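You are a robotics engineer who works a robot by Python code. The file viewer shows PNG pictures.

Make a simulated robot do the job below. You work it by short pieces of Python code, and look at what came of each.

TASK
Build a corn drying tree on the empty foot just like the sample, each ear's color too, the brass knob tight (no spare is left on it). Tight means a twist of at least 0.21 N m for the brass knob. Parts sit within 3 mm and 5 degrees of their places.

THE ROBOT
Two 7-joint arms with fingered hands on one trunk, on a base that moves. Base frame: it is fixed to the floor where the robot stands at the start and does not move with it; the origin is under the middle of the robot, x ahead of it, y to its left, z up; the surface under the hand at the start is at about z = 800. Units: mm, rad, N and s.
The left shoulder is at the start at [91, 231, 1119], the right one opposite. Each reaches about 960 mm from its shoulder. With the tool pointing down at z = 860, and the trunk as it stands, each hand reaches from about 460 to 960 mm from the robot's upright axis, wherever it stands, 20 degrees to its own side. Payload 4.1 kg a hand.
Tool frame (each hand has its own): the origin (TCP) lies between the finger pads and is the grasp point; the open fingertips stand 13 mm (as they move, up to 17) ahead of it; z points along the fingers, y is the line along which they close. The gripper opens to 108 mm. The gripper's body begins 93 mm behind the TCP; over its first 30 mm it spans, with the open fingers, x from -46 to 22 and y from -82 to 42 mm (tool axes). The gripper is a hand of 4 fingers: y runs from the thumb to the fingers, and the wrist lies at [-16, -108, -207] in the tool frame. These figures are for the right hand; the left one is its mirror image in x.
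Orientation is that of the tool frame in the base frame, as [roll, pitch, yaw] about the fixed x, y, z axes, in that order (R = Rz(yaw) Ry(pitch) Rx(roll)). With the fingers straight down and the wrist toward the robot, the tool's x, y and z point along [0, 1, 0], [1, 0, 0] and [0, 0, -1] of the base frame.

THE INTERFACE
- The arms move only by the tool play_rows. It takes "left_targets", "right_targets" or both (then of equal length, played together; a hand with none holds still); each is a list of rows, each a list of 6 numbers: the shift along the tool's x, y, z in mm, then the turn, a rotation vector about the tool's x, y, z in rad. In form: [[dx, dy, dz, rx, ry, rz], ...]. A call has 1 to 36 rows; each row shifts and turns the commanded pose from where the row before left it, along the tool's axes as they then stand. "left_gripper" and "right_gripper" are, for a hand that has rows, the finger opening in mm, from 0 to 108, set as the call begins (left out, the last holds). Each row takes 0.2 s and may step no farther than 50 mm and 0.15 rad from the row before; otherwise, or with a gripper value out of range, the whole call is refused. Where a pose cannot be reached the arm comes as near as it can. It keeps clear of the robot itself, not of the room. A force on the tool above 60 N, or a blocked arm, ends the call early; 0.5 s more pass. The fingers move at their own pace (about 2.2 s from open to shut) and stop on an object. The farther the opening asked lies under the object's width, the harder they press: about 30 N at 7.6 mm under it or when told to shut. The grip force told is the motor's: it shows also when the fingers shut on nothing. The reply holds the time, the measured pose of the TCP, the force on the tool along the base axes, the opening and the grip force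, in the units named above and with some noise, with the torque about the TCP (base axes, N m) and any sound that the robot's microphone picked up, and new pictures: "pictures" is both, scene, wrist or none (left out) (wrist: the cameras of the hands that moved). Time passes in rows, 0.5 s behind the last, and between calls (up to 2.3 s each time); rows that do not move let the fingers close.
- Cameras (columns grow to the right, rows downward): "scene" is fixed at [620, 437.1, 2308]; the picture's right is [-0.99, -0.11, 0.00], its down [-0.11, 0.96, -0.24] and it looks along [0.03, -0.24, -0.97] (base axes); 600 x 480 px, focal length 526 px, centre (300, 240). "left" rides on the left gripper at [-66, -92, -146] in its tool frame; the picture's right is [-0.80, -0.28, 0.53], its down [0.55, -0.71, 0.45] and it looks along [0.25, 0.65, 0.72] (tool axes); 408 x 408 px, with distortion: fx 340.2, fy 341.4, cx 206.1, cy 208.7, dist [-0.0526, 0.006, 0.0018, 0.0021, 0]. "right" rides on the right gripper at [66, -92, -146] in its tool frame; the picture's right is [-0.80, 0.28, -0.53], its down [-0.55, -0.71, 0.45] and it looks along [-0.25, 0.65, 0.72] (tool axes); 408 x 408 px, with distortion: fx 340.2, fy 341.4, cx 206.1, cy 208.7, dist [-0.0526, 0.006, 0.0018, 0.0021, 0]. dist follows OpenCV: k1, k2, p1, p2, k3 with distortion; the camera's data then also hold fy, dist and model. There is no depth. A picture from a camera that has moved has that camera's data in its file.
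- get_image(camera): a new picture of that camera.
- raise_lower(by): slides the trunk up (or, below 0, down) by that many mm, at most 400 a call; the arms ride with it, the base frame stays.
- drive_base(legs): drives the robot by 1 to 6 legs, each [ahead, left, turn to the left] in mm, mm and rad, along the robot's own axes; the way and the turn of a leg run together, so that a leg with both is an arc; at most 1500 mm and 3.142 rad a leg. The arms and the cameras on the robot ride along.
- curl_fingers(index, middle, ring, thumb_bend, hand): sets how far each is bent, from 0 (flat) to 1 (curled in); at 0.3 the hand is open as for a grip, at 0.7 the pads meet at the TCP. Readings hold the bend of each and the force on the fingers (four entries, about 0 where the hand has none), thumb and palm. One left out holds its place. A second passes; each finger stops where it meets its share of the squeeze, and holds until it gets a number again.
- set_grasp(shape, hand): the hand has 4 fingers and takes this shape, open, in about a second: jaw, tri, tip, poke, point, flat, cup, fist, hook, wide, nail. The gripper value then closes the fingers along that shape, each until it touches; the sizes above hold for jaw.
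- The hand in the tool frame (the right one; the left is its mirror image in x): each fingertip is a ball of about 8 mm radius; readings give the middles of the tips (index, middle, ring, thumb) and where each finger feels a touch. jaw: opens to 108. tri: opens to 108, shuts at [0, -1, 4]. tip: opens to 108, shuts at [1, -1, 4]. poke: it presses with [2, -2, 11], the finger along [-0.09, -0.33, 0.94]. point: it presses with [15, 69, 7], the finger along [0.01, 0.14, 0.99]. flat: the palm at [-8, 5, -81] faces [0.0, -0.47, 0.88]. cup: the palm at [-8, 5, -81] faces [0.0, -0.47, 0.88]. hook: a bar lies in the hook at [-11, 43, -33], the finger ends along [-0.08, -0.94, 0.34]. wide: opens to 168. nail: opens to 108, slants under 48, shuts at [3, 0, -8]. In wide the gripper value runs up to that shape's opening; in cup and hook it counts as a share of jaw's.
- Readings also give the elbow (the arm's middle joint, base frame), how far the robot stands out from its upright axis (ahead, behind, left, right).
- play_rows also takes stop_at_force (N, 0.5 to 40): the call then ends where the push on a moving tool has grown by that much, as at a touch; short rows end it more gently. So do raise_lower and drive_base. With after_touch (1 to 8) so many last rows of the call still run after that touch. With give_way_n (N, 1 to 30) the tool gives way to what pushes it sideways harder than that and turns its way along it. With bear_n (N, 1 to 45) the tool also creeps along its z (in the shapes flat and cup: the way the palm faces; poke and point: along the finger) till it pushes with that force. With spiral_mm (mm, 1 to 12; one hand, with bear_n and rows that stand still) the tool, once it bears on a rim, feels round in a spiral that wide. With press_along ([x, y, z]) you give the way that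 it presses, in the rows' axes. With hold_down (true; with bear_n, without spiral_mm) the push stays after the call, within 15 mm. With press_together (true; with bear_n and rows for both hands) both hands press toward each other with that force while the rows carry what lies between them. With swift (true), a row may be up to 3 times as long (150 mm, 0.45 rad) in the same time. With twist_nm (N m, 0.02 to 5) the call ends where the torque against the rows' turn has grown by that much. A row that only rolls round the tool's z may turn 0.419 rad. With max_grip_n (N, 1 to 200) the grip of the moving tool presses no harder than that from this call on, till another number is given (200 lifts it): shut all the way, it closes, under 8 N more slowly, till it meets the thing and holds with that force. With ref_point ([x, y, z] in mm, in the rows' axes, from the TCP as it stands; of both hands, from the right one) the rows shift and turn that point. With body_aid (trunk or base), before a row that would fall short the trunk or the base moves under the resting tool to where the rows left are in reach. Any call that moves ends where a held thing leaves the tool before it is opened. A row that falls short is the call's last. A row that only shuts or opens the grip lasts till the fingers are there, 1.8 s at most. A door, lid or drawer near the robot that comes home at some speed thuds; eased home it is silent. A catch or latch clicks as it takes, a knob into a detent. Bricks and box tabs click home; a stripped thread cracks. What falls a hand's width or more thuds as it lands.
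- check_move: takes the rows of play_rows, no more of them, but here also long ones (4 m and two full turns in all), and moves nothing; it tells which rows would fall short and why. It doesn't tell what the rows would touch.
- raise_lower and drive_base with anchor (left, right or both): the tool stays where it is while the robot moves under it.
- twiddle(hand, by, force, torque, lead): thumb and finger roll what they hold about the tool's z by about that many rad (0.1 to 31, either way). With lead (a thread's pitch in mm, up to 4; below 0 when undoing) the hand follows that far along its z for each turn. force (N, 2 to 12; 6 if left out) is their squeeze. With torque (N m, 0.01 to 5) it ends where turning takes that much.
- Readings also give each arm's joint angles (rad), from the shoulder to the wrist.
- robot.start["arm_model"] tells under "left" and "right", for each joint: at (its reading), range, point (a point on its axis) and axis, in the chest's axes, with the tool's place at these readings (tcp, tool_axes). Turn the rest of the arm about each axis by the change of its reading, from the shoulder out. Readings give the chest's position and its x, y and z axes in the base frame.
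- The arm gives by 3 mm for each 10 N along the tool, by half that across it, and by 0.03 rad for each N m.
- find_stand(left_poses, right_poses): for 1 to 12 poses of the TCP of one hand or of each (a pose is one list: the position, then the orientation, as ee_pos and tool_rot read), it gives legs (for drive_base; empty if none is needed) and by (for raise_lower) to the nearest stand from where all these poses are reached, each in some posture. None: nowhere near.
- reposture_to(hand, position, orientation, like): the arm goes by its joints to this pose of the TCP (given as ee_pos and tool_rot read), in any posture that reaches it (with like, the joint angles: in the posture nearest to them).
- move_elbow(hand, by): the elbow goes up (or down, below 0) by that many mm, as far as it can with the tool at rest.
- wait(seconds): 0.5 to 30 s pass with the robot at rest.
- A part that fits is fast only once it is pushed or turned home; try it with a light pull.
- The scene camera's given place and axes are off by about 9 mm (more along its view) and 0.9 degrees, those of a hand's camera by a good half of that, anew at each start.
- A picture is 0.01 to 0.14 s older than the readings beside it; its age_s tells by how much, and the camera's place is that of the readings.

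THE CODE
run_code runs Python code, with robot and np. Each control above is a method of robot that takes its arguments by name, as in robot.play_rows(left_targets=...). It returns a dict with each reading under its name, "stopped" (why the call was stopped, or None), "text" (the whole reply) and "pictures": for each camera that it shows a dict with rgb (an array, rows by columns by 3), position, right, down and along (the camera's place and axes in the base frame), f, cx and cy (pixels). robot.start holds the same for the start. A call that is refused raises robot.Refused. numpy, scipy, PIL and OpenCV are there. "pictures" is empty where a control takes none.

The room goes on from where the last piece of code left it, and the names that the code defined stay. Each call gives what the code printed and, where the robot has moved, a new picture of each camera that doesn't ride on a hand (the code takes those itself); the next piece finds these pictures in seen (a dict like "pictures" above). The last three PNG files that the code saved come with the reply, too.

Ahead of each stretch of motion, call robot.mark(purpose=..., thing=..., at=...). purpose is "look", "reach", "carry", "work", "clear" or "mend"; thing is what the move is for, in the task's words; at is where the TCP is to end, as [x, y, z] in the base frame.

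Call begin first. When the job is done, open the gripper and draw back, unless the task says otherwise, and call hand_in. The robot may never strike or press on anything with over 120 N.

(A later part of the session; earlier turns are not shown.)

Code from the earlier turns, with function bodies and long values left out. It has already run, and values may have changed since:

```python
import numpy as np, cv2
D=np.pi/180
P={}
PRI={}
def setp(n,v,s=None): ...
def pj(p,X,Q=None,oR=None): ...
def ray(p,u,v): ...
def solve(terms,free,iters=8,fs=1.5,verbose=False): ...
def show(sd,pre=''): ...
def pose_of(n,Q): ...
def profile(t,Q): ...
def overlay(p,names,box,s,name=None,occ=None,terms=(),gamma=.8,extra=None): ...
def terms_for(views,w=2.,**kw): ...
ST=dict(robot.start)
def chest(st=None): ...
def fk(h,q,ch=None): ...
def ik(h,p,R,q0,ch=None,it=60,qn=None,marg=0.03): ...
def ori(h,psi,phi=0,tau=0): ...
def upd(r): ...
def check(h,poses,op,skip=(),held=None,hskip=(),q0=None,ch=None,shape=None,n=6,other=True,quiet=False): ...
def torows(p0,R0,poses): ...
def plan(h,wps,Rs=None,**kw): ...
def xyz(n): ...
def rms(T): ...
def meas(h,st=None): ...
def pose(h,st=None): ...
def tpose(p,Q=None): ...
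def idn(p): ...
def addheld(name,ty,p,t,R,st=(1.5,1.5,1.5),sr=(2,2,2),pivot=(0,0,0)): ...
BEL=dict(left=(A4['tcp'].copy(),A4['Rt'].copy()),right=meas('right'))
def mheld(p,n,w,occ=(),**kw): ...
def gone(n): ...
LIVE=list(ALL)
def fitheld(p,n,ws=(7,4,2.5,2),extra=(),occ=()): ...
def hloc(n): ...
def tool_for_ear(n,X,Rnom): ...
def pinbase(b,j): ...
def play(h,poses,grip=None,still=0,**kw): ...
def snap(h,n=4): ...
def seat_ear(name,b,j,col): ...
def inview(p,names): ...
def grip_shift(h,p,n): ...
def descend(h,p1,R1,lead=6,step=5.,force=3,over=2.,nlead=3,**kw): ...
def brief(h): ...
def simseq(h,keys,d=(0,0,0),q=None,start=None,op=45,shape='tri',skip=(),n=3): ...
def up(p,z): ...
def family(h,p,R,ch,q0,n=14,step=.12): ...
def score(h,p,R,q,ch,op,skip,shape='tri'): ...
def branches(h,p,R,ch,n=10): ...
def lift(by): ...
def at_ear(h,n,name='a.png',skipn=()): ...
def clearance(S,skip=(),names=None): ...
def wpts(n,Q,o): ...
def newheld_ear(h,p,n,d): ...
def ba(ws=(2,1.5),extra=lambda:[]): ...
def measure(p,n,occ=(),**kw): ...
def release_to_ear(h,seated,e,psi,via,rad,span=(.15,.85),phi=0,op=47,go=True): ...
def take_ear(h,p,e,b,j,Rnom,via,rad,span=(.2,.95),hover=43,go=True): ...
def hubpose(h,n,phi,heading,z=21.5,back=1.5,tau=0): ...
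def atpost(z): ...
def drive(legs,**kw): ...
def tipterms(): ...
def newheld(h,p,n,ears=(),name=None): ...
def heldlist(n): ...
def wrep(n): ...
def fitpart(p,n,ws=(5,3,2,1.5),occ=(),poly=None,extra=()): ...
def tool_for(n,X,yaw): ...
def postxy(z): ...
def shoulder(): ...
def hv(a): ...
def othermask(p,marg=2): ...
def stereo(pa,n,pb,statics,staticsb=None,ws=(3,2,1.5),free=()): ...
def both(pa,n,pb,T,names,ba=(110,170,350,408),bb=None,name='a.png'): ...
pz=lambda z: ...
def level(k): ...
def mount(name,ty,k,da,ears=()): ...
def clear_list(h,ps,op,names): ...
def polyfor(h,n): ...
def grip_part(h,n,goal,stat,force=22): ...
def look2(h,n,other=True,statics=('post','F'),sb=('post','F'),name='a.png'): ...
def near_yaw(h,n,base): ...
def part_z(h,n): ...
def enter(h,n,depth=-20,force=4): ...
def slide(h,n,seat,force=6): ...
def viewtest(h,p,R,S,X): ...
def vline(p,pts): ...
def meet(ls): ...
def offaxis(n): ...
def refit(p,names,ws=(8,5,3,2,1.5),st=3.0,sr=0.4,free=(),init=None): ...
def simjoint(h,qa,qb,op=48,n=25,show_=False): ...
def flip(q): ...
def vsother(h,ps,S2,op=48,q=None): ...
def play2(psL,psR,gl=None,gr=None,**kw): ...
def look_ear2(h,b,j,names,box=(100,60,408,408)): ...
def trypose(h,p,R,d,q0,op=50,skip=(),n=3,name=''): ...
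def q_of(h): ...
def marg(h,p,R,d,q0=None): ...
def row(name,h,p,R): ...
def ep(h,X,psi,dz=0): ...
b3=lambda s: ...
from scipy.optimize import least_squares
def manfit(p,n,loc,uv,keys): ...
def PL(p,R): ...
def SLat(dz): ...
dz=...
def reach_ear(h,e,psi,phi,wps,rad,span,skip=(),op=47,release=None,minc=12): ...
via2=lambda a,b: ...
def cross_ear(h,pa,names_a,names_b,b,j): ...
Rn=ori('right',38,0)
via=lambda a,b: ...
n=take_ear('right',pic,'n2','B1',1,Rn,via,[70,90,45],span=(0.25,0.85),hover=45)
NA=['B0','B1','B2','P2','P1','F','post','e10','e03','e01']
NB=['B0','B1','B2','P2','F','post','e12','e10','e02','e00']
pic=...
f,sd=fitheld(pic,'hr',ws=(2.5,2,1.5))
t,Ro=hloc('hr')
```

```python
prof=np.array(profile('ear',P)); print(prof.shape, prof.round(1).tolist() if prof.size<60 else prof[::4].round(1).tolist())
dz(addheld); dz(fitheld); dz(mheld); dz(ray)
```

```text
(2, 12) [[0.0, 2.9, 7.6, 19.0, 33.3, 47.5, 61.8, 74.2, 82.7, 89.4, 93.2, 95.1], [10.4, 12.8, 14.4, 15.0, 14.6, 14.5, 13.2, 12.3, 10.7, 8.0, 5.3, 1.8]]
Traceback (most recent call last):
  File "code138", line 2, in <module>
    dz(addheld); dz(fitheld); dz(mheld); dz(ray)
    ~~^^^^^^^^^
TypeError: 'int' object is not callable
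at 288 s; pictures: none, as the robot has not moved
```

```python
from scipy.spatial import ConvexHull
def earsurf():
    zz=np.linspace(0,prof[0,-1],50); rr=np.interp(zz,prof[0],prof[1]); an=np.linspace(0,2*np.pi,48,endpoint=False)
    return np.array([[r_*np.cos(t_),r_*np.sin(t_),z_] for z_,r_ in zip(zz,rr) for t_ in an])
ES=earsurf()
def silfit(p,n,uv,keys=('x','y','ax','ay')):
    keys=[n+'.'+k for k in keys]; uv=np.array(uv,float)
    def res_(x):
        Q_=dict(P); Q_.update(zip(keys,x)); t,R=pose_of(n,Q_); H=ConvexHull(pj(p,ES@R.T+t,Q_)).equations
        return np.r_[(uv@H[:,:2].T+H[:,2]).max(1),[0.15*Q_[k]/PRI[k][1] for k in keys]]
    s=least_squares(res_,np.zeros(len(keys)),diff_step=None,x_scale=1.0); P.update(zip(keys,s.x)); print(s.fun[:len(uv)].round(1),s.x)
uv=[(228,254.3),(235,256),(241,260),(246,267),(248.5,275),(247.5,282),(242,290),(230,300.5),(200,260.7),(180,269.5),(160,281),(146,291),(138,303),(137,313),(141,324),(150,331),(160,333),(175,329.5)]
silfit(pic,'hr',uv); t,Ro=hloc('hr')
print('in hand',t,'tilt',np.cross([0,0,-1.],Ro[:,2])/D,'| ear bottom - pin base',xyz('hr')-pinbase('B1',1),'tilt',pose_of('hr',P)[1][:2,2]/D)
overlay(pic,['hr','B1'],(110,220,280,350),6,'a.png')
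```

```text
[ 0.8  0.3 -0.6 -1.1  0.6  1.   0.2 -0.7  0.1  0.2  0.1 -0.2 -0.1 -0.1  0.2  0.1 -0.1  0.2] [-4.   -1.18  0.24 -1.81]
in hand [ 1.92 -2.7  65.59] tilt [-0.49  0.29  0.  ] | ear bottom - pin base [-1.85 -1.5  41.27] tilt [-0.92  1.45]
at 288 s; pictures: a.png
```

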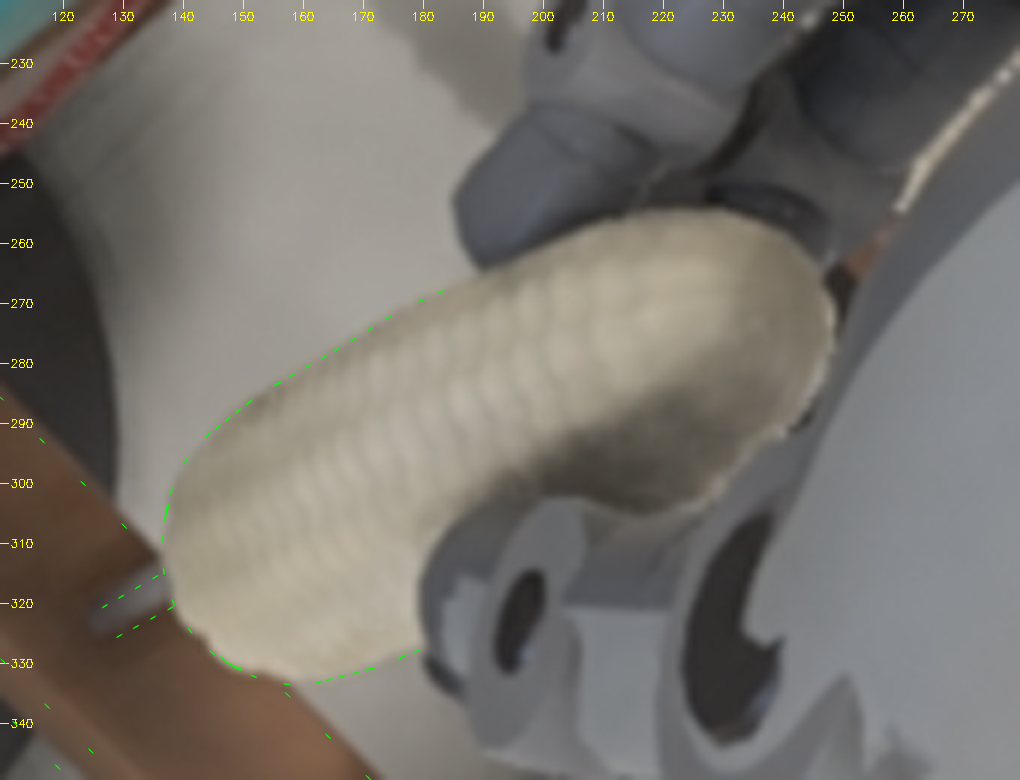

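```python
bias=pose('right')[0]-meas('right')[0]
p1,R1=tool_for_ear('hr',pinbase('B1',1),Rn)
r=descend('right',p1,R1,lead=6)
BEL['right']=(meas('right')[0]+bias,BEL['right'][1])
pic=snap('right',5); pic['occ']=LIVE+['hr']; T=refit(pic,NA); print(xyz('hr')-pinbase('B1',1))
overlay(pic,NA+['hr'],(0,60,311,408),3,'a.png',terms=T)
```

```text
!! far off target
t=290.7 stop=None right: pos=[ 787.5 -201.1  954.6] rpy=[-179.3    0.1   38. ] F=[0.1, 0.1, 1.5] T=[0.0, 0.0, -0.02] open=18.1 grip=12.0 elbow=[506.2, -367.2, 1306.1] chestz=1277.0
   err [-1.89  6.32  2.92] [ 0.29  0.01 -0.01] mean F None
   above seat by 0.9
i94: tx=-0.28(0.05) ty=0.17(0.07) tz=0.16(0.08) rx=-0.79(0.03) ry=0.08(0.03) rz=-0.11(0.03)
rms 0.60 318
[-1.85 -1.5  41.27]
at 291 s; pictures: scene, a.png
```

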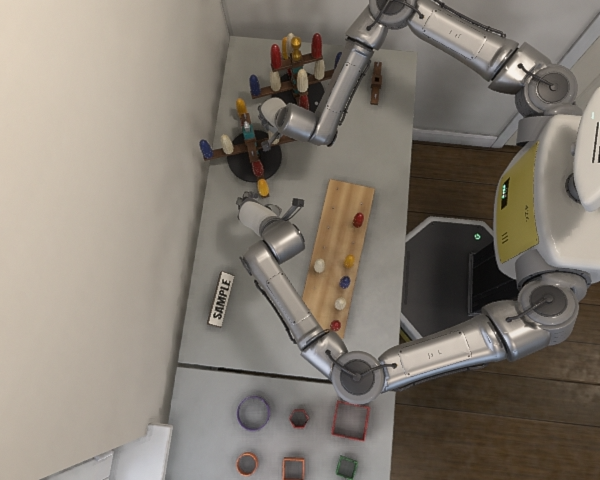

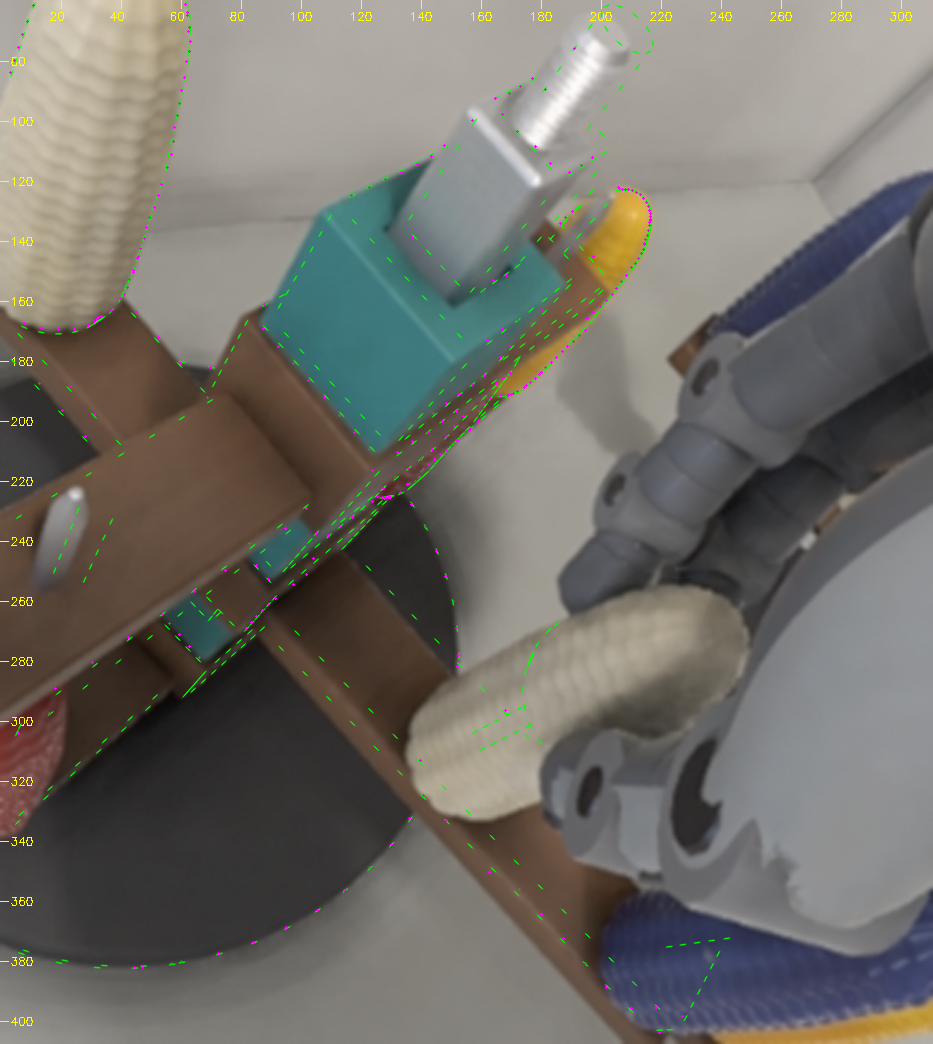

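```python
best=None
for init in ((0,0,0),(0,3,0),(2,3,0),(-2,3,0),(0,3,2),(2,0,2)):
    T=refit(pic,NA,ws=(6,4,2.5,1.5),init=init); n_=sum(len(t.q) for t in T)
    if best is None or n_>best[0]: best=(n_,init)
T=refit(pic,NA,ws=(6,4,2.5,1.5),init=best[1]); f_,sd=fitheld(pic,'hr',ws=(1.5,1.5)); print(xyz('hr')-pinbase('B1',1),pose('right')[0]-meas('right')[0])
overlay(pic,NA+['hr'],(0,60,311,408),3,'a.png',terms=T)
pb=snap('left',8); othermask(pb); T=refit(pb,NB+['Se12'],st=2); overlay(pb,NB,(208,40,408,320),4,'b.png',terms=T)
```

```text
i94: tx=-0.28(0.05) ty=0.15(0.07) tz=0.17(0.08) rx=-0.79(0.03) ry=0.08(0.03) rz=-0.10(0.03)
rms 0.61 320
i94: tx=-0.25(0.05) ty=0.46(0.07) tz=-0.21(0.08) rx=-0.95(0.03) ry=0.07(0.03) rz=-0.18(0.03)
rms 0.71 294
i94: tx=1.21(0.06) ty=3.02(0.08) tz=2.36(0.09) rx=-1.38(0.04) ry=0.75(0.03) rz=-0.64(0.03)
rms 0.68 193
i94: tx=-0.31(0.05) ty=0.17(0.07) tz=0.17(0.08) rx=-0.79(0.03) ry=0.07(0.03) rz=-0.10(0.03)
rms 0.63 322
i94: tx=-0.25(0.05) ty=0.14(0.07) tz=0.16(0.08) rx=-0.79(0.03) ry=0.10(0.03) rz=-0.11(0.03)
rms 0.59 317
i94: tx=1.73(0.05) ty=-0.51(0.07) tz=2.18(0.09) rx=-0.29(0.03) ry=0.90(0.03) rz=-0.46(0.03)
rms 0.76 277
i94: tx=-0.31(0.05) ty=0.17(0.07) tz=0.17(0.08) rx=-0.79(0.03) ry=0.07(0.03) rz=-0.10(0.03)
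rms 0.63 322
[-1.12  4.6  -0.6 ] [ 0.15 -2.1  -1.32]
i95: tx=-0.70(0.17) ty=-1.45(0.18) tz=-0.44(0.24) rx=0.16(0.06) ry=0.23(0.04) rz=0.51(0.04)
rms 0.77 618
at 291 s; pictures: a.png, b.png
```

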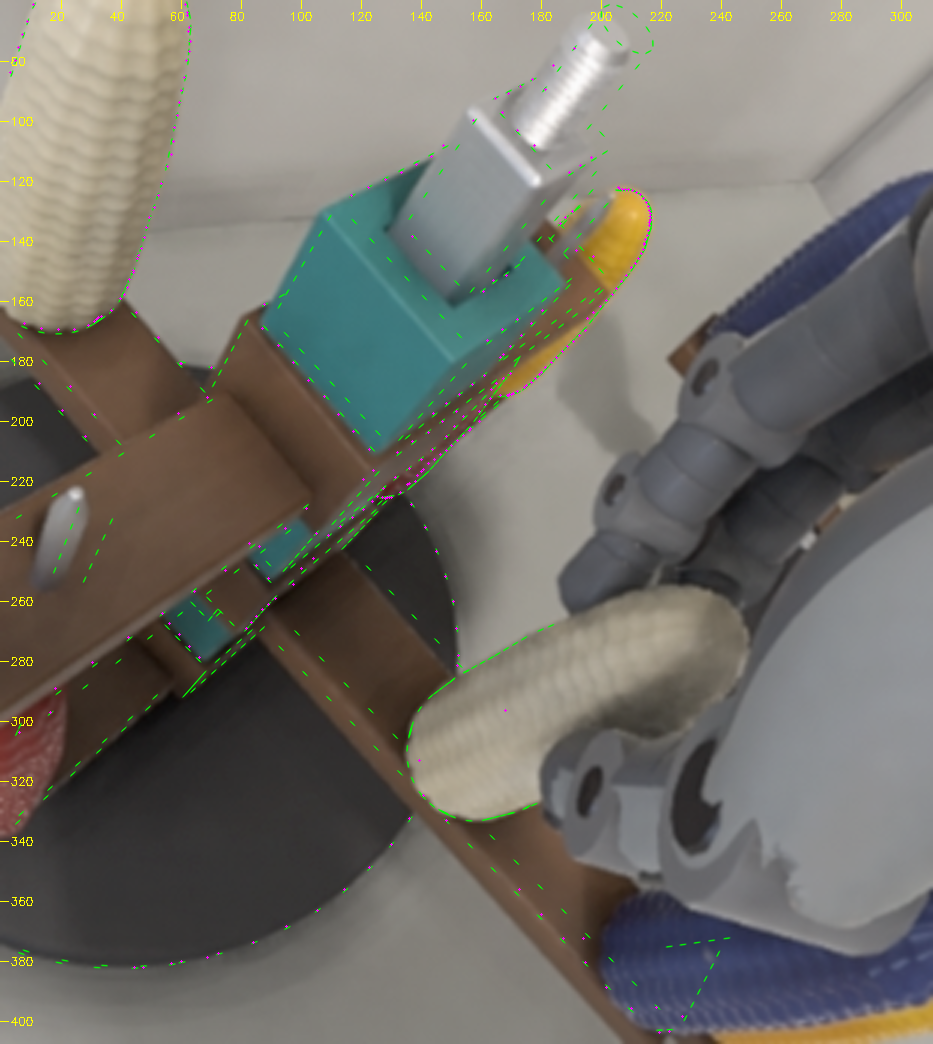

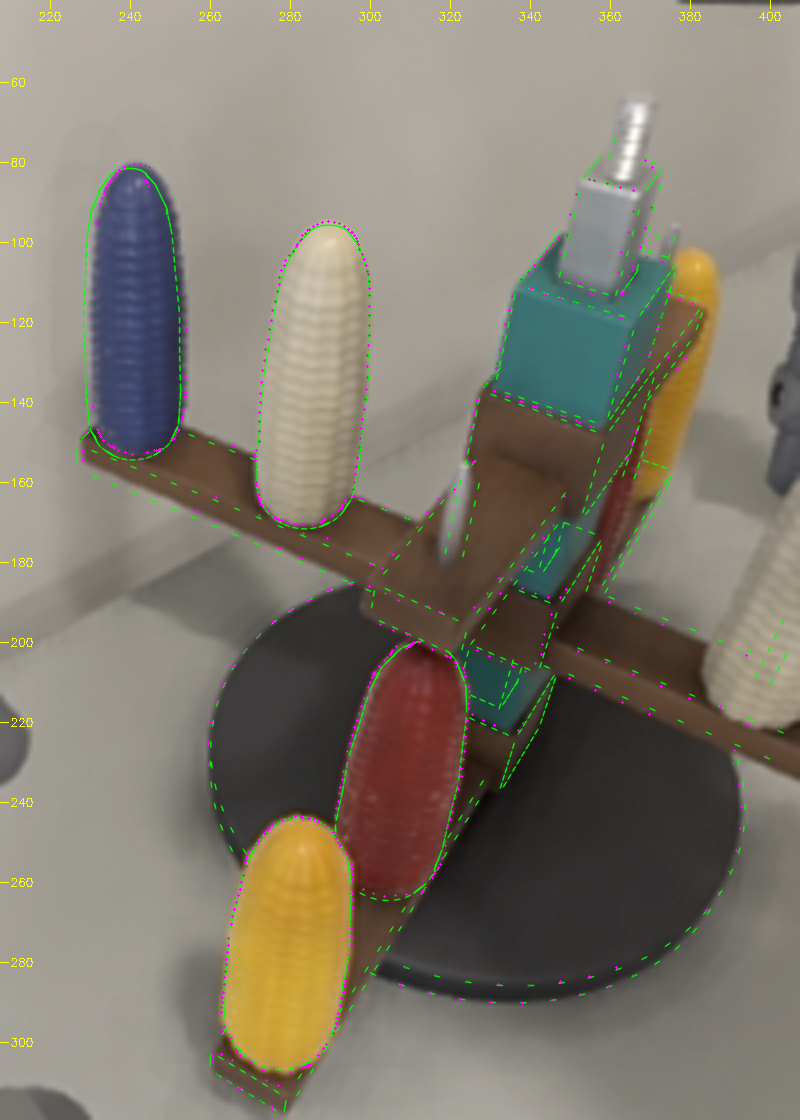

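```python
fr=['B1.yaw','B1.x','B1.y','B2.yaw','B2.x','B2.y','P2.yaw','P1.yaw','B0.yaw']
old={k:P[k] for k in fr}; print(old, {k:PRI[k] for k in fr}, P['post.w'])
def jointfit(views,fr,ws=(6,4,2.5,1.5,1.5),reset=True):
    ids=[]
    for p,_ in views:
        ids+=idn(p)
        if reset:
            for k in idn(p): P[k]=0
    for w_ in ws:
        T=terms_for(views,w_); sd=solve(T,ids+fr,iters=5)
    show(sd); print('rms %.2f'%rms(T),sum(len(t.q) for t in T)); return T
for k in fr:
    if k.endswith('yaw'): PRI[k]=(0,2.5)
P['B1.yaw']=-2; P['P2.yaw']=-1;
pb['occ']=LIVE+['hr']
T=jointfit([(pic,NA),(pb,NB+['Se12'])],fr)
overlay(pic,NA+['hr'],(0,60,311,408),3,'a.png'); overlay(pb,NB,(208,40,408,320),4,'b.png')
print(xyz('hr')-pinbase('B1',1),tpose(pic)[0]-meas('right')[0])
```

```text
{'B1.yaw': np.float64(-0.30337875530395153), 'B1.x': np.float64(-0.44680089990704025), 'B1.y': np.float64(0.08320999228158234), 'B2.yaw': np.float64(-1.8243069795179159), 'B2.x': np.float64(0.1804166729149889), 'B2.y': np.float64(0.17112006825645068), 'P2.yaw': 0.0, 'P1.yaw': np.float64(-0.6727160496243029), 'B0.yaw': np.float64(-0.004887421193619264)} {'B1.yaw': (0.0, 1.5), 'B1.x': (0.0, 0.35), 'B1.y': (0.0, 0.35), 'B2.yaw': (0.0, 1.5), 'B2.x': (0.0, 0.35), 'B2.y': (0.0, 0.35), 'P2.yaw': (0.0, 1.5), 'P1.yaw': (0.0, 1.5), 'B0.yaw': (0.0, 1.5)} 7.018425865280048
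i94: tx=0.25(0.11) ty=-1.86(0.27) tz=1.06(0.08) rx=0.04(0.03) ry=0.25(0.03) rz=-0.04(0.23)
i95: tx=-0.69(0.85) ty=-0.15(0.34) tz=0.33(0.21) rx=-0.11(0.05) ry=0.09(0.04) rz=0.23(0.23)
B1: yaw=-2.55(0.23) x=0.54(0.07) y=-0.01(0.06)
B2: yaw=-3.87(0.24) x=0.19(0.07) y=-0.07(0.12)
P2: yaw=-1.72(0.33)
P1: yaw=-2.89(0.54)
B0: yaw=-0.00(0.23)
rms 0.54 1127
[-0.85  1.1   0.36] [ 0.7  -4.13 -0.43]
at 291 s; pictures: a.png, b.png
```

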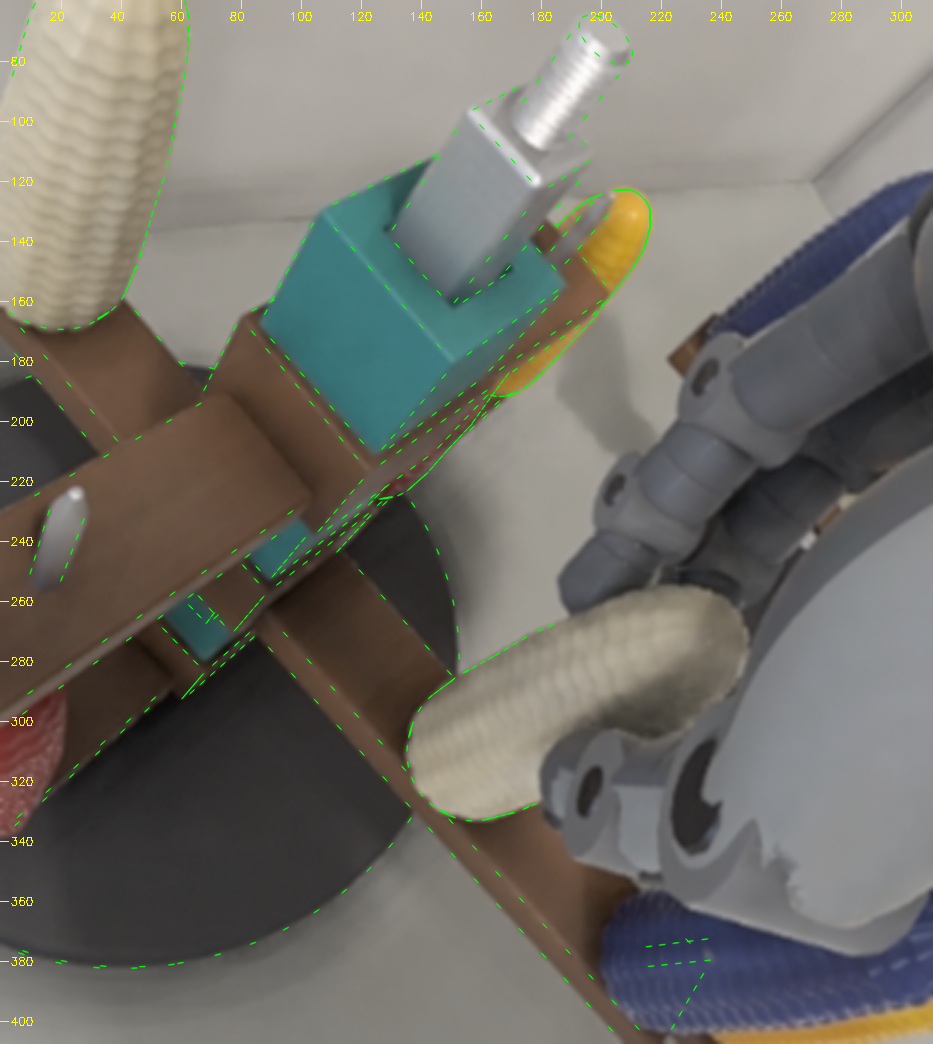

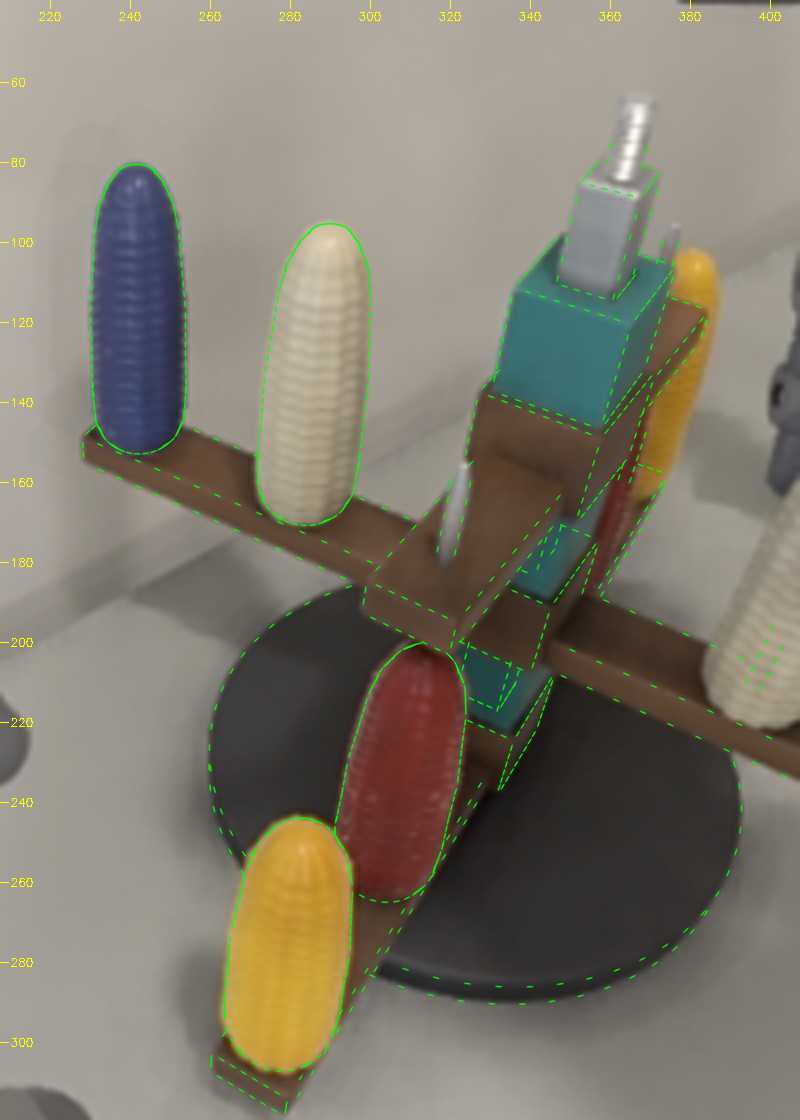

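```python
BEL['right']=tpose(pic)
def nudge(h,v,n=3,**kw):
    p0,R0=pose(h); b_=p0-meas(h)[0]; m0=meas(h)[0]
    r=upd(robot.play_rows(**{h+'_targets':torows(p0,R0,[(p0+np.array(v)*k/n,R0) for k in range(1,n+1)])},**kw)); brief(h)
    BEL[h]=(0.5*(p0+v)+0.5*(meas(h)[0]+b_),R0); print('   moved',meas(h)[0]-m0,'asked',np.array(v)); return r
robot.mark(purpose='mend',thing='long bar',at=(pose('right')[0]-5*hv(111.4)).round().tolist())
nudge('right',-5*hv(111.4)+[0,0,0.3],n=4)
def both_fit(fr,pre=None):
    pa=snap('right',6); pa['occ']=LIVE+['hr']; pb=snap('left',8); pb['occ']=LIVE+['hr']; othermask(pb)
    for k in('tx','ty','tz'): setp(pa['id']+'.'+k,0,2.0)
    if pre: P.update(pre)
    T=jointfit([(pa,NA),(pb,NB+['Se12'])],fr); BEL['right']=tpose(pa)
    f_,sd=fitheld(pa,'hr',ws=(1.5,1.5)); return pa,pb
pic,pb=both_fit(fr,{'B1.yaw':-0.7,'B2.yaw':-2,'P2.yaw':0,'P1.yaw':-1})
print(xyz('hr')-pinbase('B1',1),tpose(pic)[0]-meas('right')[0])
overlay(pic,NA+['hr'],(0,60,311,408),3,'a.png'); overlay(pb,NB,(208,40,408,320),4,'b.png')
```

```text
t=292.0 stop=None right: pos=[ 790.6 -207.7  956.1] rpy=[-179.3    0.2   38. ] F=[-0.6, 1.9, 1.7] T=[0.02, 0.01, 0.0] open=18.1 grip=11.8 elbow=[502.4, -374.6, 1309.0] chestz=1277.0
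   moved [ 3.1 -6.6  1.5] asked [ 1.82 -4.66  0.3 ]
i96: tx=-0.90(0.08) ty=-0.35(0.15) tz=-1.05(0.08) rx=-0.09(0.03) ry=0.04(0.03) rz=0.13(0.12)
i97: tx=-0.43(0.43) ty=0.77(0.21) tz=0.02(0.19) rx=-0.26(0.05) ry=-0.15(0.03) rz=-0.14(0.11)
B1: yaw=0.45(0.12) x=0.55(0.07) y=-0.22(0.06)
B2: yaw=-0.86(0.15) x=0.06(0.08) y=-0.02(0.11)
P2: yaw=0.31(0.26)
P1: yaw=-0.03(0.66)
B0: yaw=0.06(0.12)
rms 0.52 1093
[-0.24  0.06  0.33] [-1.2  -2.87 -1.98]
at 292 s; pictures: scene, a.png, b.png
```

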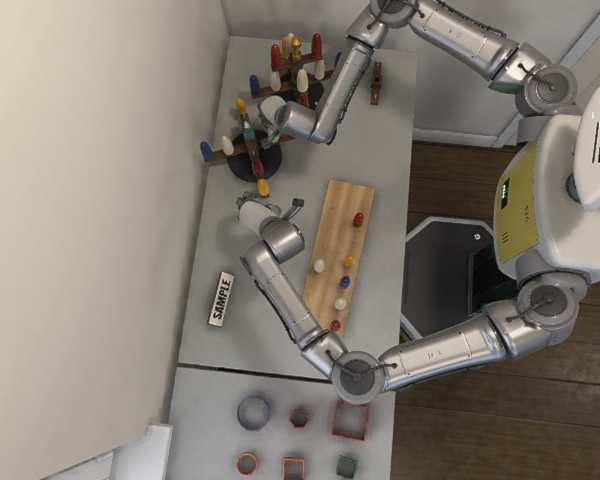

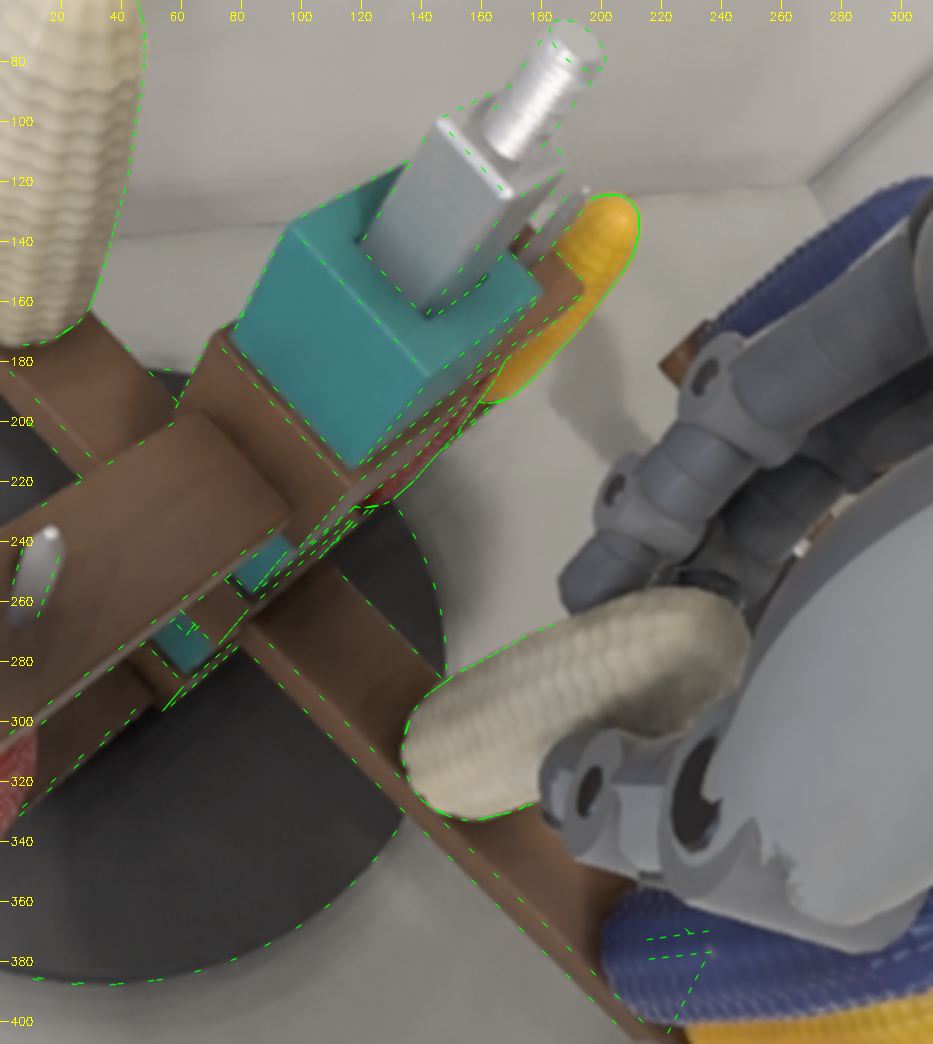

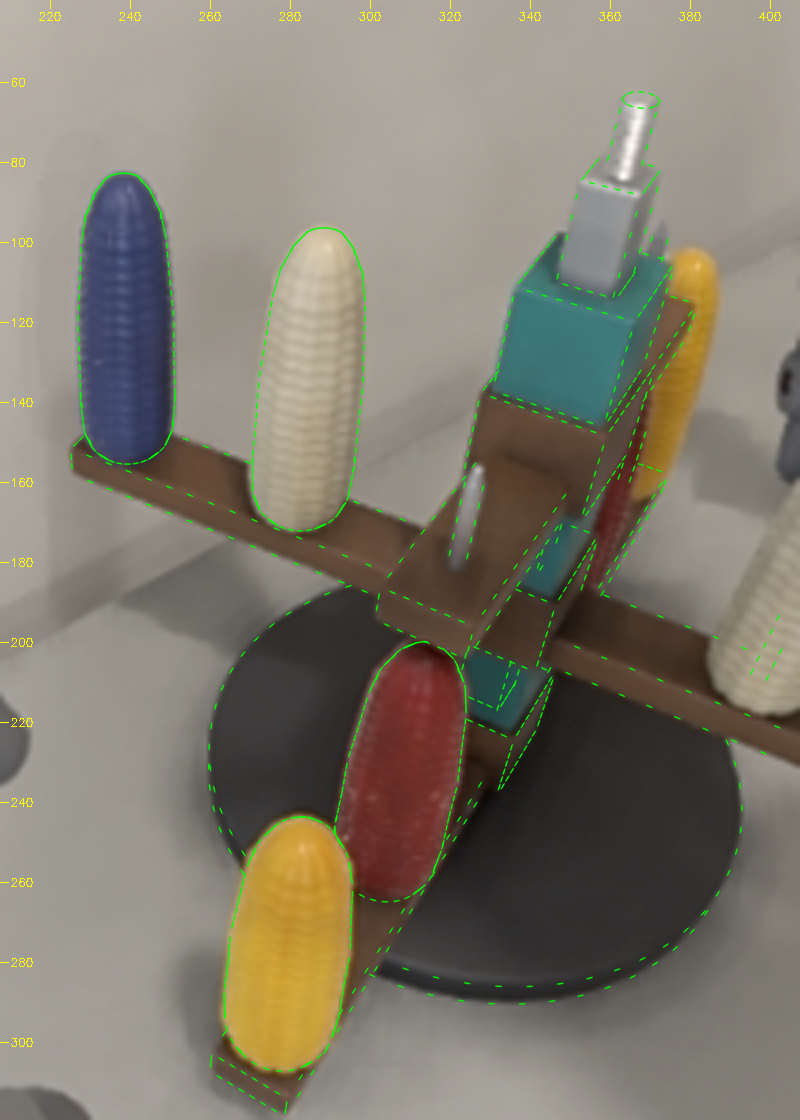

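```python
seat_ear('e11','B1',1,'white')
pg,Rg=hubpose('right','sh1',4,P['sh1.yaw'],z=22); print(wrep('sh1'))
p0,R0=pose('right')
wps=[up(p0,1065),np.array([600,-220,1060.]),up(pg,960)+[-5,30,0],pg+[0,0,30]]
ps=plan('right',wps,Rg,rad=[50,110,70],span=(0.2,0.75))
q,w,me=check('right',ps,52,skip=('e11',),n=8); clear_list('right',ps,46,['e11','e13','sh1'])
print(robot.check_move(right_targets=torows(p0,R0,ps))['text'][:150])
if w[0][1][0]>12 and me<1:
    robot.mark(purpose='clear',thing='white ear',at=wps[0].round().tolist())
    play('right',[],grip=45,still=1)
    robot.mark(purpose='reach',thing='short bar',at=pg.round().tolist())
    play('right',ps,grip=53); print(ST['right_joint angles'])
    pic=snap('right',5); names=[x for x in inview(pic,LIVE) if x not in('knob','Sk')]; print(names)
    T=refit(pic,names); overlay(pic,names+['knob'],(0,0,408,408),2,'a.png',terms=T); print(pose('right')[0]-meas('right')[0],pose('right')[0]-pg)
```

```text
[ 496.16 -462.63  800.54] yaw 89.35 tilt [0. 0.]
20 rows, ikerr 15.5, q_end [ 1.1  1.7 -2.2  1.8 -1.2 -0.2  3. ], elbow [ 230. -558. 1350.] | sh1:18@19fing, e13:28@0fing, B2:32@0fing, wally:35@19arm, P2:35@1fing, knob:36@19fing, post:39@0hand, table:39@19fing
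    e11 [7, 9, 21, 51, 70, 81, 101, 126, 148, 169, 190, 212, 236, 262, 287, 305, 315, 319, 322, 323]
    e13 [28, 35, 43, 63, 75, 68, 69, 81, 98, 115, 133, 153, 178, 204, 229, 249, 259, 263, 267, 268]
    sh1 [346, 354, 366, 381, 373, 348, 324, 299, 272, 244, 213, 181, 152, 130, 110, 85, 59, 34, 21, 16]
every row is in reach
right fingertips at the last pose, as now bent (base frame): [[512.0, -452.0, 848.0], [511.0, -470.0, 847.0], [493.0, -493.0, 92
at 292 s; pictures: scene
```

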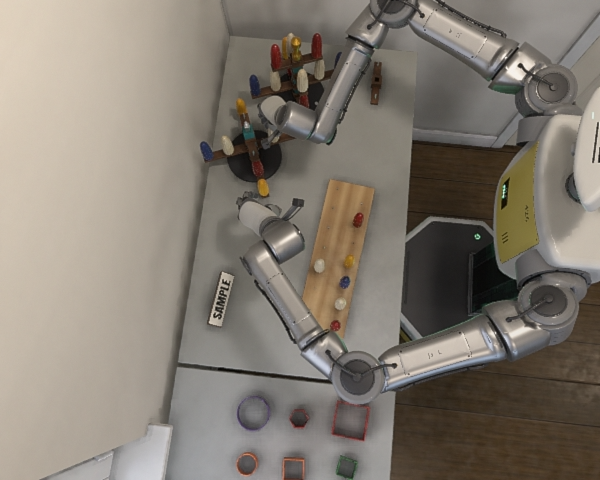

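```python
def track(h,ps,q=None,every=3):
    q=np.array(ST[h+'_joint angles']) if q is None else q; me=0
    for i,(p,R) in enumerate(ps):
        q,e,a,pts=ik(h,p,R,q,it=25); me=max(me,e)
        if every and (i%every==0 or i==len(ps)-1): print('    ',i,p.round(),q.round(2),pts[3].round(),round(e,1))
    return q,me
track('right',ps)
for phi,tau in ((4,0),(12,0),(18,0),(4,6),(-8,0)):
    pg,Rg=hubpose('right','sh1',phi,P['sh1.yaw'],z=22,tau=tau)
    print(phi,tau)
    for q in family('right',pg,Rg,chest(),np.array([1.1,1.5,-1.5,1.8,1.0,-0.3,0.8]),n=6,step=0.2)[::2]:
        q=np.array(q if np.ndim(q)==1 and len(q)==7 else q[0]); print('    ',q.round(2),fk('right',q)[2][3].round())
```

```text
0 [ 789. -211.  960.] [ 1.46  0.89 -1.79  1.75  1.   -1.4   2.25] [ 506. -372. 1310.] 0.1
     3 [ 786. -211. 1038.] [ 1.57  0.96 -1.74  1.83  1.1  -1.48  2.19] [ 495. -382. 1356.] 0.0
     6 [ 681. -217. 1062.] [ 1.6   1.19 -1.75  2.27  1.01 -1.51  2.26] [ 440. -444. 1381.] 0.0
     9 [ 587. -263. 1040.] [ 2.01  1.39 -2.54  2.48  0.55 -1.01  2.24] [ 356. -478. 1459.] 13.3
     12 [ 533. -353.  998.] [ 1.76  1.86 -2.53  2.45  0.21 -0.65  1.74] [ 199. -551. 1395.] 0.1
     15 [ 496. -437.  932.] [ 1.53  1.92 -2.53  2.13 -0.39 -0.25  2.12] [ 171. -555. 1386.] 0.0
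     18 [ 496. -463.  858.] [ 1.16  1.74 -2.25  1.84 -1.15 -0.23  2.97] [ 231. -557. 1356.] 0.0
     19 [ 496. -464.  853.] [ 1.07  1.74 -2.16  1.83 -1.15 -0.23  2.97] [ 230. -558. 1350.] 0.0
4 0
     [-0.16  1.59 -0.83  1.91 -0.23 -0.25  1.82] [ 150. -571. 1262.]
     [-0.26  1.54 -0.68  1.95 -0.01 -0.29  1.55] [ 133. -570. 1246.]
     [-0.35  1.47 -0.53  1.99  0.21 -0.36  1.28] [ 115. -566. 1226.]
     [-0.41  1.38 -0.38  2.02  0.41 -0.45  1.01] [  93. -559. 1198.]
     [-0.03  1.63 -0.98  1.87 -0.45 -0.22  2.08] [ 165. -571. 1275.]
     [ 0.12  1.66 -1.15  1.84 -0.66 -0.2   2.33] [ 180. -570. 1286.]
     [ 0.3   1.68 -1.35  1.81 -0.84 -0.2   2.56] [ 195. -569. 1297.]
12 0
     [-0.27  1.54 -0.67  1.85 -0.06 -0.08  1.68] [ 132. -570. 1246.]
     [-0.31  1.52 -0.6   1.9   0.2  -0.14  1.4 ] [ 124. -569. 1240.]
     [-0.36  1.48 -0.5   1.95  0.45 -0.21  1.13] [ 113. -566. 1229.]
     [-0.42  1.4  -0.37  1.98  0.68 -0.31  0.86] [  97. -561. 1208.]
     [-0.25  1.55 -0.7   1.8  -0.33 -0.03  1.97] [ 136. -570. 1249.]
     [-0.24  1.55 -0.68  1.75 -0.6   0.02  2.24] [ 137. -570. 1248.]
     [-0.26  1.53 -0.61  1.7  -0.88  0.09  2.51] [ 134. -569. 1242.]
18 0
     [-0.28  1.53 -0.66  1.82  0.15  0.02  1.53] [ 129. -569. 1242.]
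     [-0.29  1.53 -0.63  1.88  0.43 -0.03  1.26] [ 128. -569. 1243.]
     [-0.32  1.51 -0.56  1.92  0.69 -0.09  0.98] [ 123. -568. 1239.]
     [-0.37  1.47 -0.43  1.95  0.94 -0.19  0.72] [ 111. -566. 1227.]
     [-0.29  1.51 -0.64  1.76 -0.13  0.08  1.8 ] [ 127. -569. 1237.]
     [-0.31  1.49 -0.59  1.71 -0.41  0.14  2.07] [ 123. -567. 1229.]
     [-0.34  1.44 -0.49  1.65 -0.69  0.21  2.31] [ 114. -565. 1216.]
4 6
     [ 0.16  1.66 -1.16  1.95  0.03 -0.26  1.67] [ 184. -570. 1287.]
     [-0.01  1.63 -0.95  1.98  0.21 -0.31  1.45] [ 169. -571. 1273.]
     [-0.16  1.57 -0.74  2.01  0.39 -0.38  1.23] [ 151. -571. 1255.]
     [-0.28  1.48 -0.52  2.03  0.56 -0.48  0.99] [ 128. -567. 1228.]
     [ 0.32  1.68 -1.37  1.91 -0.17 -0.22  1.89] [ 198. -569. 1297.]
     [ 0.49  1.69 -1.56  1.87 -0.37 -0.19  2.12] [ 210. -567. 1305.]
     [ 0.66  1.69 -1.74  1.84 -0.58 -0.16  2.35] [ 222. -564. 1313.]
-8 0
     [ 0.09  1.62 -1.12  2.02 -0.22 -0.55  1.75] [ 178. -570. 1271.]
     [-0.11  1.56 -0.87  2.04 -0.1  -0.57  1.56] [ 154. -570. 1249.]
     [-0.27  1.47 -0.63  2.06  0.03 -0.62  1.33] [ 126. -566. 1220.]
     [-0.37  1.34 -0.44  2.08  0.17 -0.68  1.07] [  97. -555. 1180.]
     [ 0.31  1.66 -1.4   2.01 -0.32 -0.55  1.9 ] [ 198. -569. 1287.]
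     [ 0.55  1.67 -1.68  2.   -0.41 -0.55  2.03] [ 217. -566. 1300.]
     [ 0.79  1.66 -1.96  1.98 -0.49 -0.55  2.15] [ 236. -562. 1312.]
at 292 s; pictures: none, as the robot has not moved
```

```python
pg,Rg=hubpose('right','sh1',-8,P['sh1.yaw'],z=22,back=0)
for wps in ([up(p0,1040),np.array([660,-175,1015.]),np.array([565,-280,925.]),up(pg,915)+[0,15,0],pg+[0,0,30]],):
    ps=plan('right',wps,Rg,rad=[40,70,70,50],span=(0.15,0.6))
    q,w,me=check('right',ps,52,skip=('e11',),n=8); track('right',ps,every=2); clear_list('right',ps,46,['e11','e13','sh1','Se02'])
print(robot.check_move(right_targets=torows(p0,R0,ps))['text'][:150])
```

```text
20 rows, ikerr 0.1, q_end [ 1.   1.7 -2.1  2.  -0.5 -0.5  2.1], elbow [ 229. -560. 1339.] | sh1:18@19fing, e13:28@0fing, B2:32@0fing, wally:33@19arm, P2:35@1fing, Se13:36@15fing, table:39@19fing, post:39@0hand
     0 [ 789. -211.  960.] [ 1.46  0.89 -1.79  1.75  1.   -1.4   2.25] [ 506. -372. 1310.] 0.1
     2 [ 789. -211. 1004.] [ 1.53  0.93 -1.76  1.79  1.06 -1.44  2.21] [ 501. -378. 1336.] 0.0
     4 [ 734. -195. 1029.] [ 1.57  1.01 -1.76  2.04  1.04 -1.51  2.26] [ 483. -399. 1358.] 0.0
     6 [ 674. -189. 1012.] [ 1.54  1.09 -1.82  2.26  0.86 -1.48  2.22] [ 464. -425. 1355.] 0.0
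     8 [ 631. -209.  986.] [ 1.47  1.2  -1.92  2.39  0.62 -1.39  2.09] [ 432. -461. 1343.] 0.0
     10 [ 595. -248.  954.] [ 1.36  1.34 -2.02  2.43  0.34 -1.21  1.91] [ 383. -501. 1332.] 0.0
     12 [ 555. -308.  926.] [ 1.25  1.53 -2.1   2.41  0.09 -1.    1.81] [ 314. -537. 1334.] 0.0
     14 [ 524. -379.  919.] [ 1.17  1.71 -2.13  2.35 -0.06 -0.79  1.8 ] [ 245. -555. 1354.] 0.0
     16 [ 499. -444.  898.] [ 1.07  1.81 -2.13  2.2  -0.26 -0.58  1.92] [ 208. -559. 1363.] 0.0
     18 [ 496. -461.  859.] [ 0.98  1.73 -2.12  2.06 -0.43 -0.54  2.1 ] [ 226. -560. 1343.] 0.0
     19 [ 496. -463.  853.] [ 0.97  1.72 -2.12  2.05 -0.45 -0.54  2.13] [ 229. -560. 1339.] 0.1
    e11 [7, 9, 22, 40, 41, 55, 68, 82, 95, 107, 124, 149, 178, 209, 241, 275, 302, 313, 316, 317]
    e13 [28, 35, 43, 57, 36, 30, 34, 36, 42, 51, 64, 88, 117, 148, 182, 217, 245, 256, 260, 261]
    sh1 [346, 354, 367, 370, 349, 330, 310, 286, 258, 228, 193, 154, 118, 88, 69, 65, 58, 35, 20, 15]
    Se02 [101, 110, 124, 132, 116, 104, 93, 83, 71, 60, 54, 59, 74, 98, 128, 161, 187, 196, 198, 199]
every row is in reach
right fingertips at the last pose, as now bent (base frame): [[512.0, -452.0, 846.0], [511.0, -470.0, 849.0], [493.0, -477.0, 92
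at 292 s; pictures: scene
```

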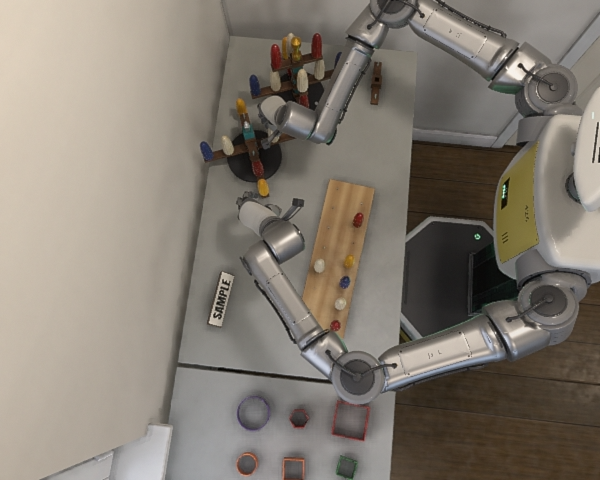

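```python
robot.mark(purpose='clear',thing='white ear',at=wps[0].round().tolist())
play('right',[],grip=46,still=1)
robot.mark(purpose='reach',thing='short bar',at=pg.round().tolist())
play('right',ps,grip=53); print(ST['right_joint angles'])
pic=snap('right',5); names=[x for x in inview(pic,LIVE) if x not in('knob','Sk')]; print(names)
T=refit(pic,names); overlay(pic,names+['knob'],(0,0,408,408),2,'a.png',terms=T); print(pose('right')[0]-meas('right')[0],pose('right')[0]-pg)
pb=snap('left',8); NB=['B0','B1','B2','P2','F','post','e12','e10','e11','e02','e00']; T=refit(pb,NB+['Se12'],st=2); overlay(pb,NB,(208,40,408,320),4,'b.png')
```

```text
t=293.6 stop=None right: pos=[ 790.5 -208.   955.7] rpy=[-179.3    0.2   38. ] F=[0.0, -0.4, -0.6] T=[0.02, 0.02, 0.0] open=45.7 grip=0.1 elbow=[499.7, -372.3, 1306.7] chestz=1277.0
   err [1.1  2.57 1.58] [ 0.02 -0.19 -0.13] mean F [0.18, 0.2, 0.37]
t=298.4 stop=None right: pos=[ 496.8 -459.3  852. ] rpy=[179.7   7.9  89.3] F=[-0.2, -0.9, -0.5] T=[0.02, 0.0, -0.01] open=51.4 grip=0.1 elbow=[233.7, -559.9, 1336.9] chestz=1280.0
   err [ 0.64  3.33 -0.54] [ 0.09 -0.32  0.02] mean F None
[0.951, 1.698, -2.096, 2.039, -0.45, -0.562, 2.128]
['sh1', 'SF', 'Sb0', 'Ss0', 'Se00', 'Se01', 'Se02', 'Se03', 'Sb1', 'Ss1', 'Se10', 'Se11', 'Se12', 'Se13', 'Sb2', 'Se21', 'e03']
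i98: tx=0.95(0.07) ty=2.17(0.07) tz=-1.19(0.13) rx=-0.03(0.04) ry=-0.17(0.03) rz=-0.06(0.02)
rms 0.55 444
[ 0.83  0.08 -0.98] [ 1.47  3.41 28.47]
i99: tx=-0.86(0.14) ty=0.16(0.14) tz=0.46(0.20) rx=-0.12(0.05) ry=-0.15(0.03) rz=-0.07(0.03)
rms 0.55 743
at 298 s; pictures: scene, a.png, b.png
```

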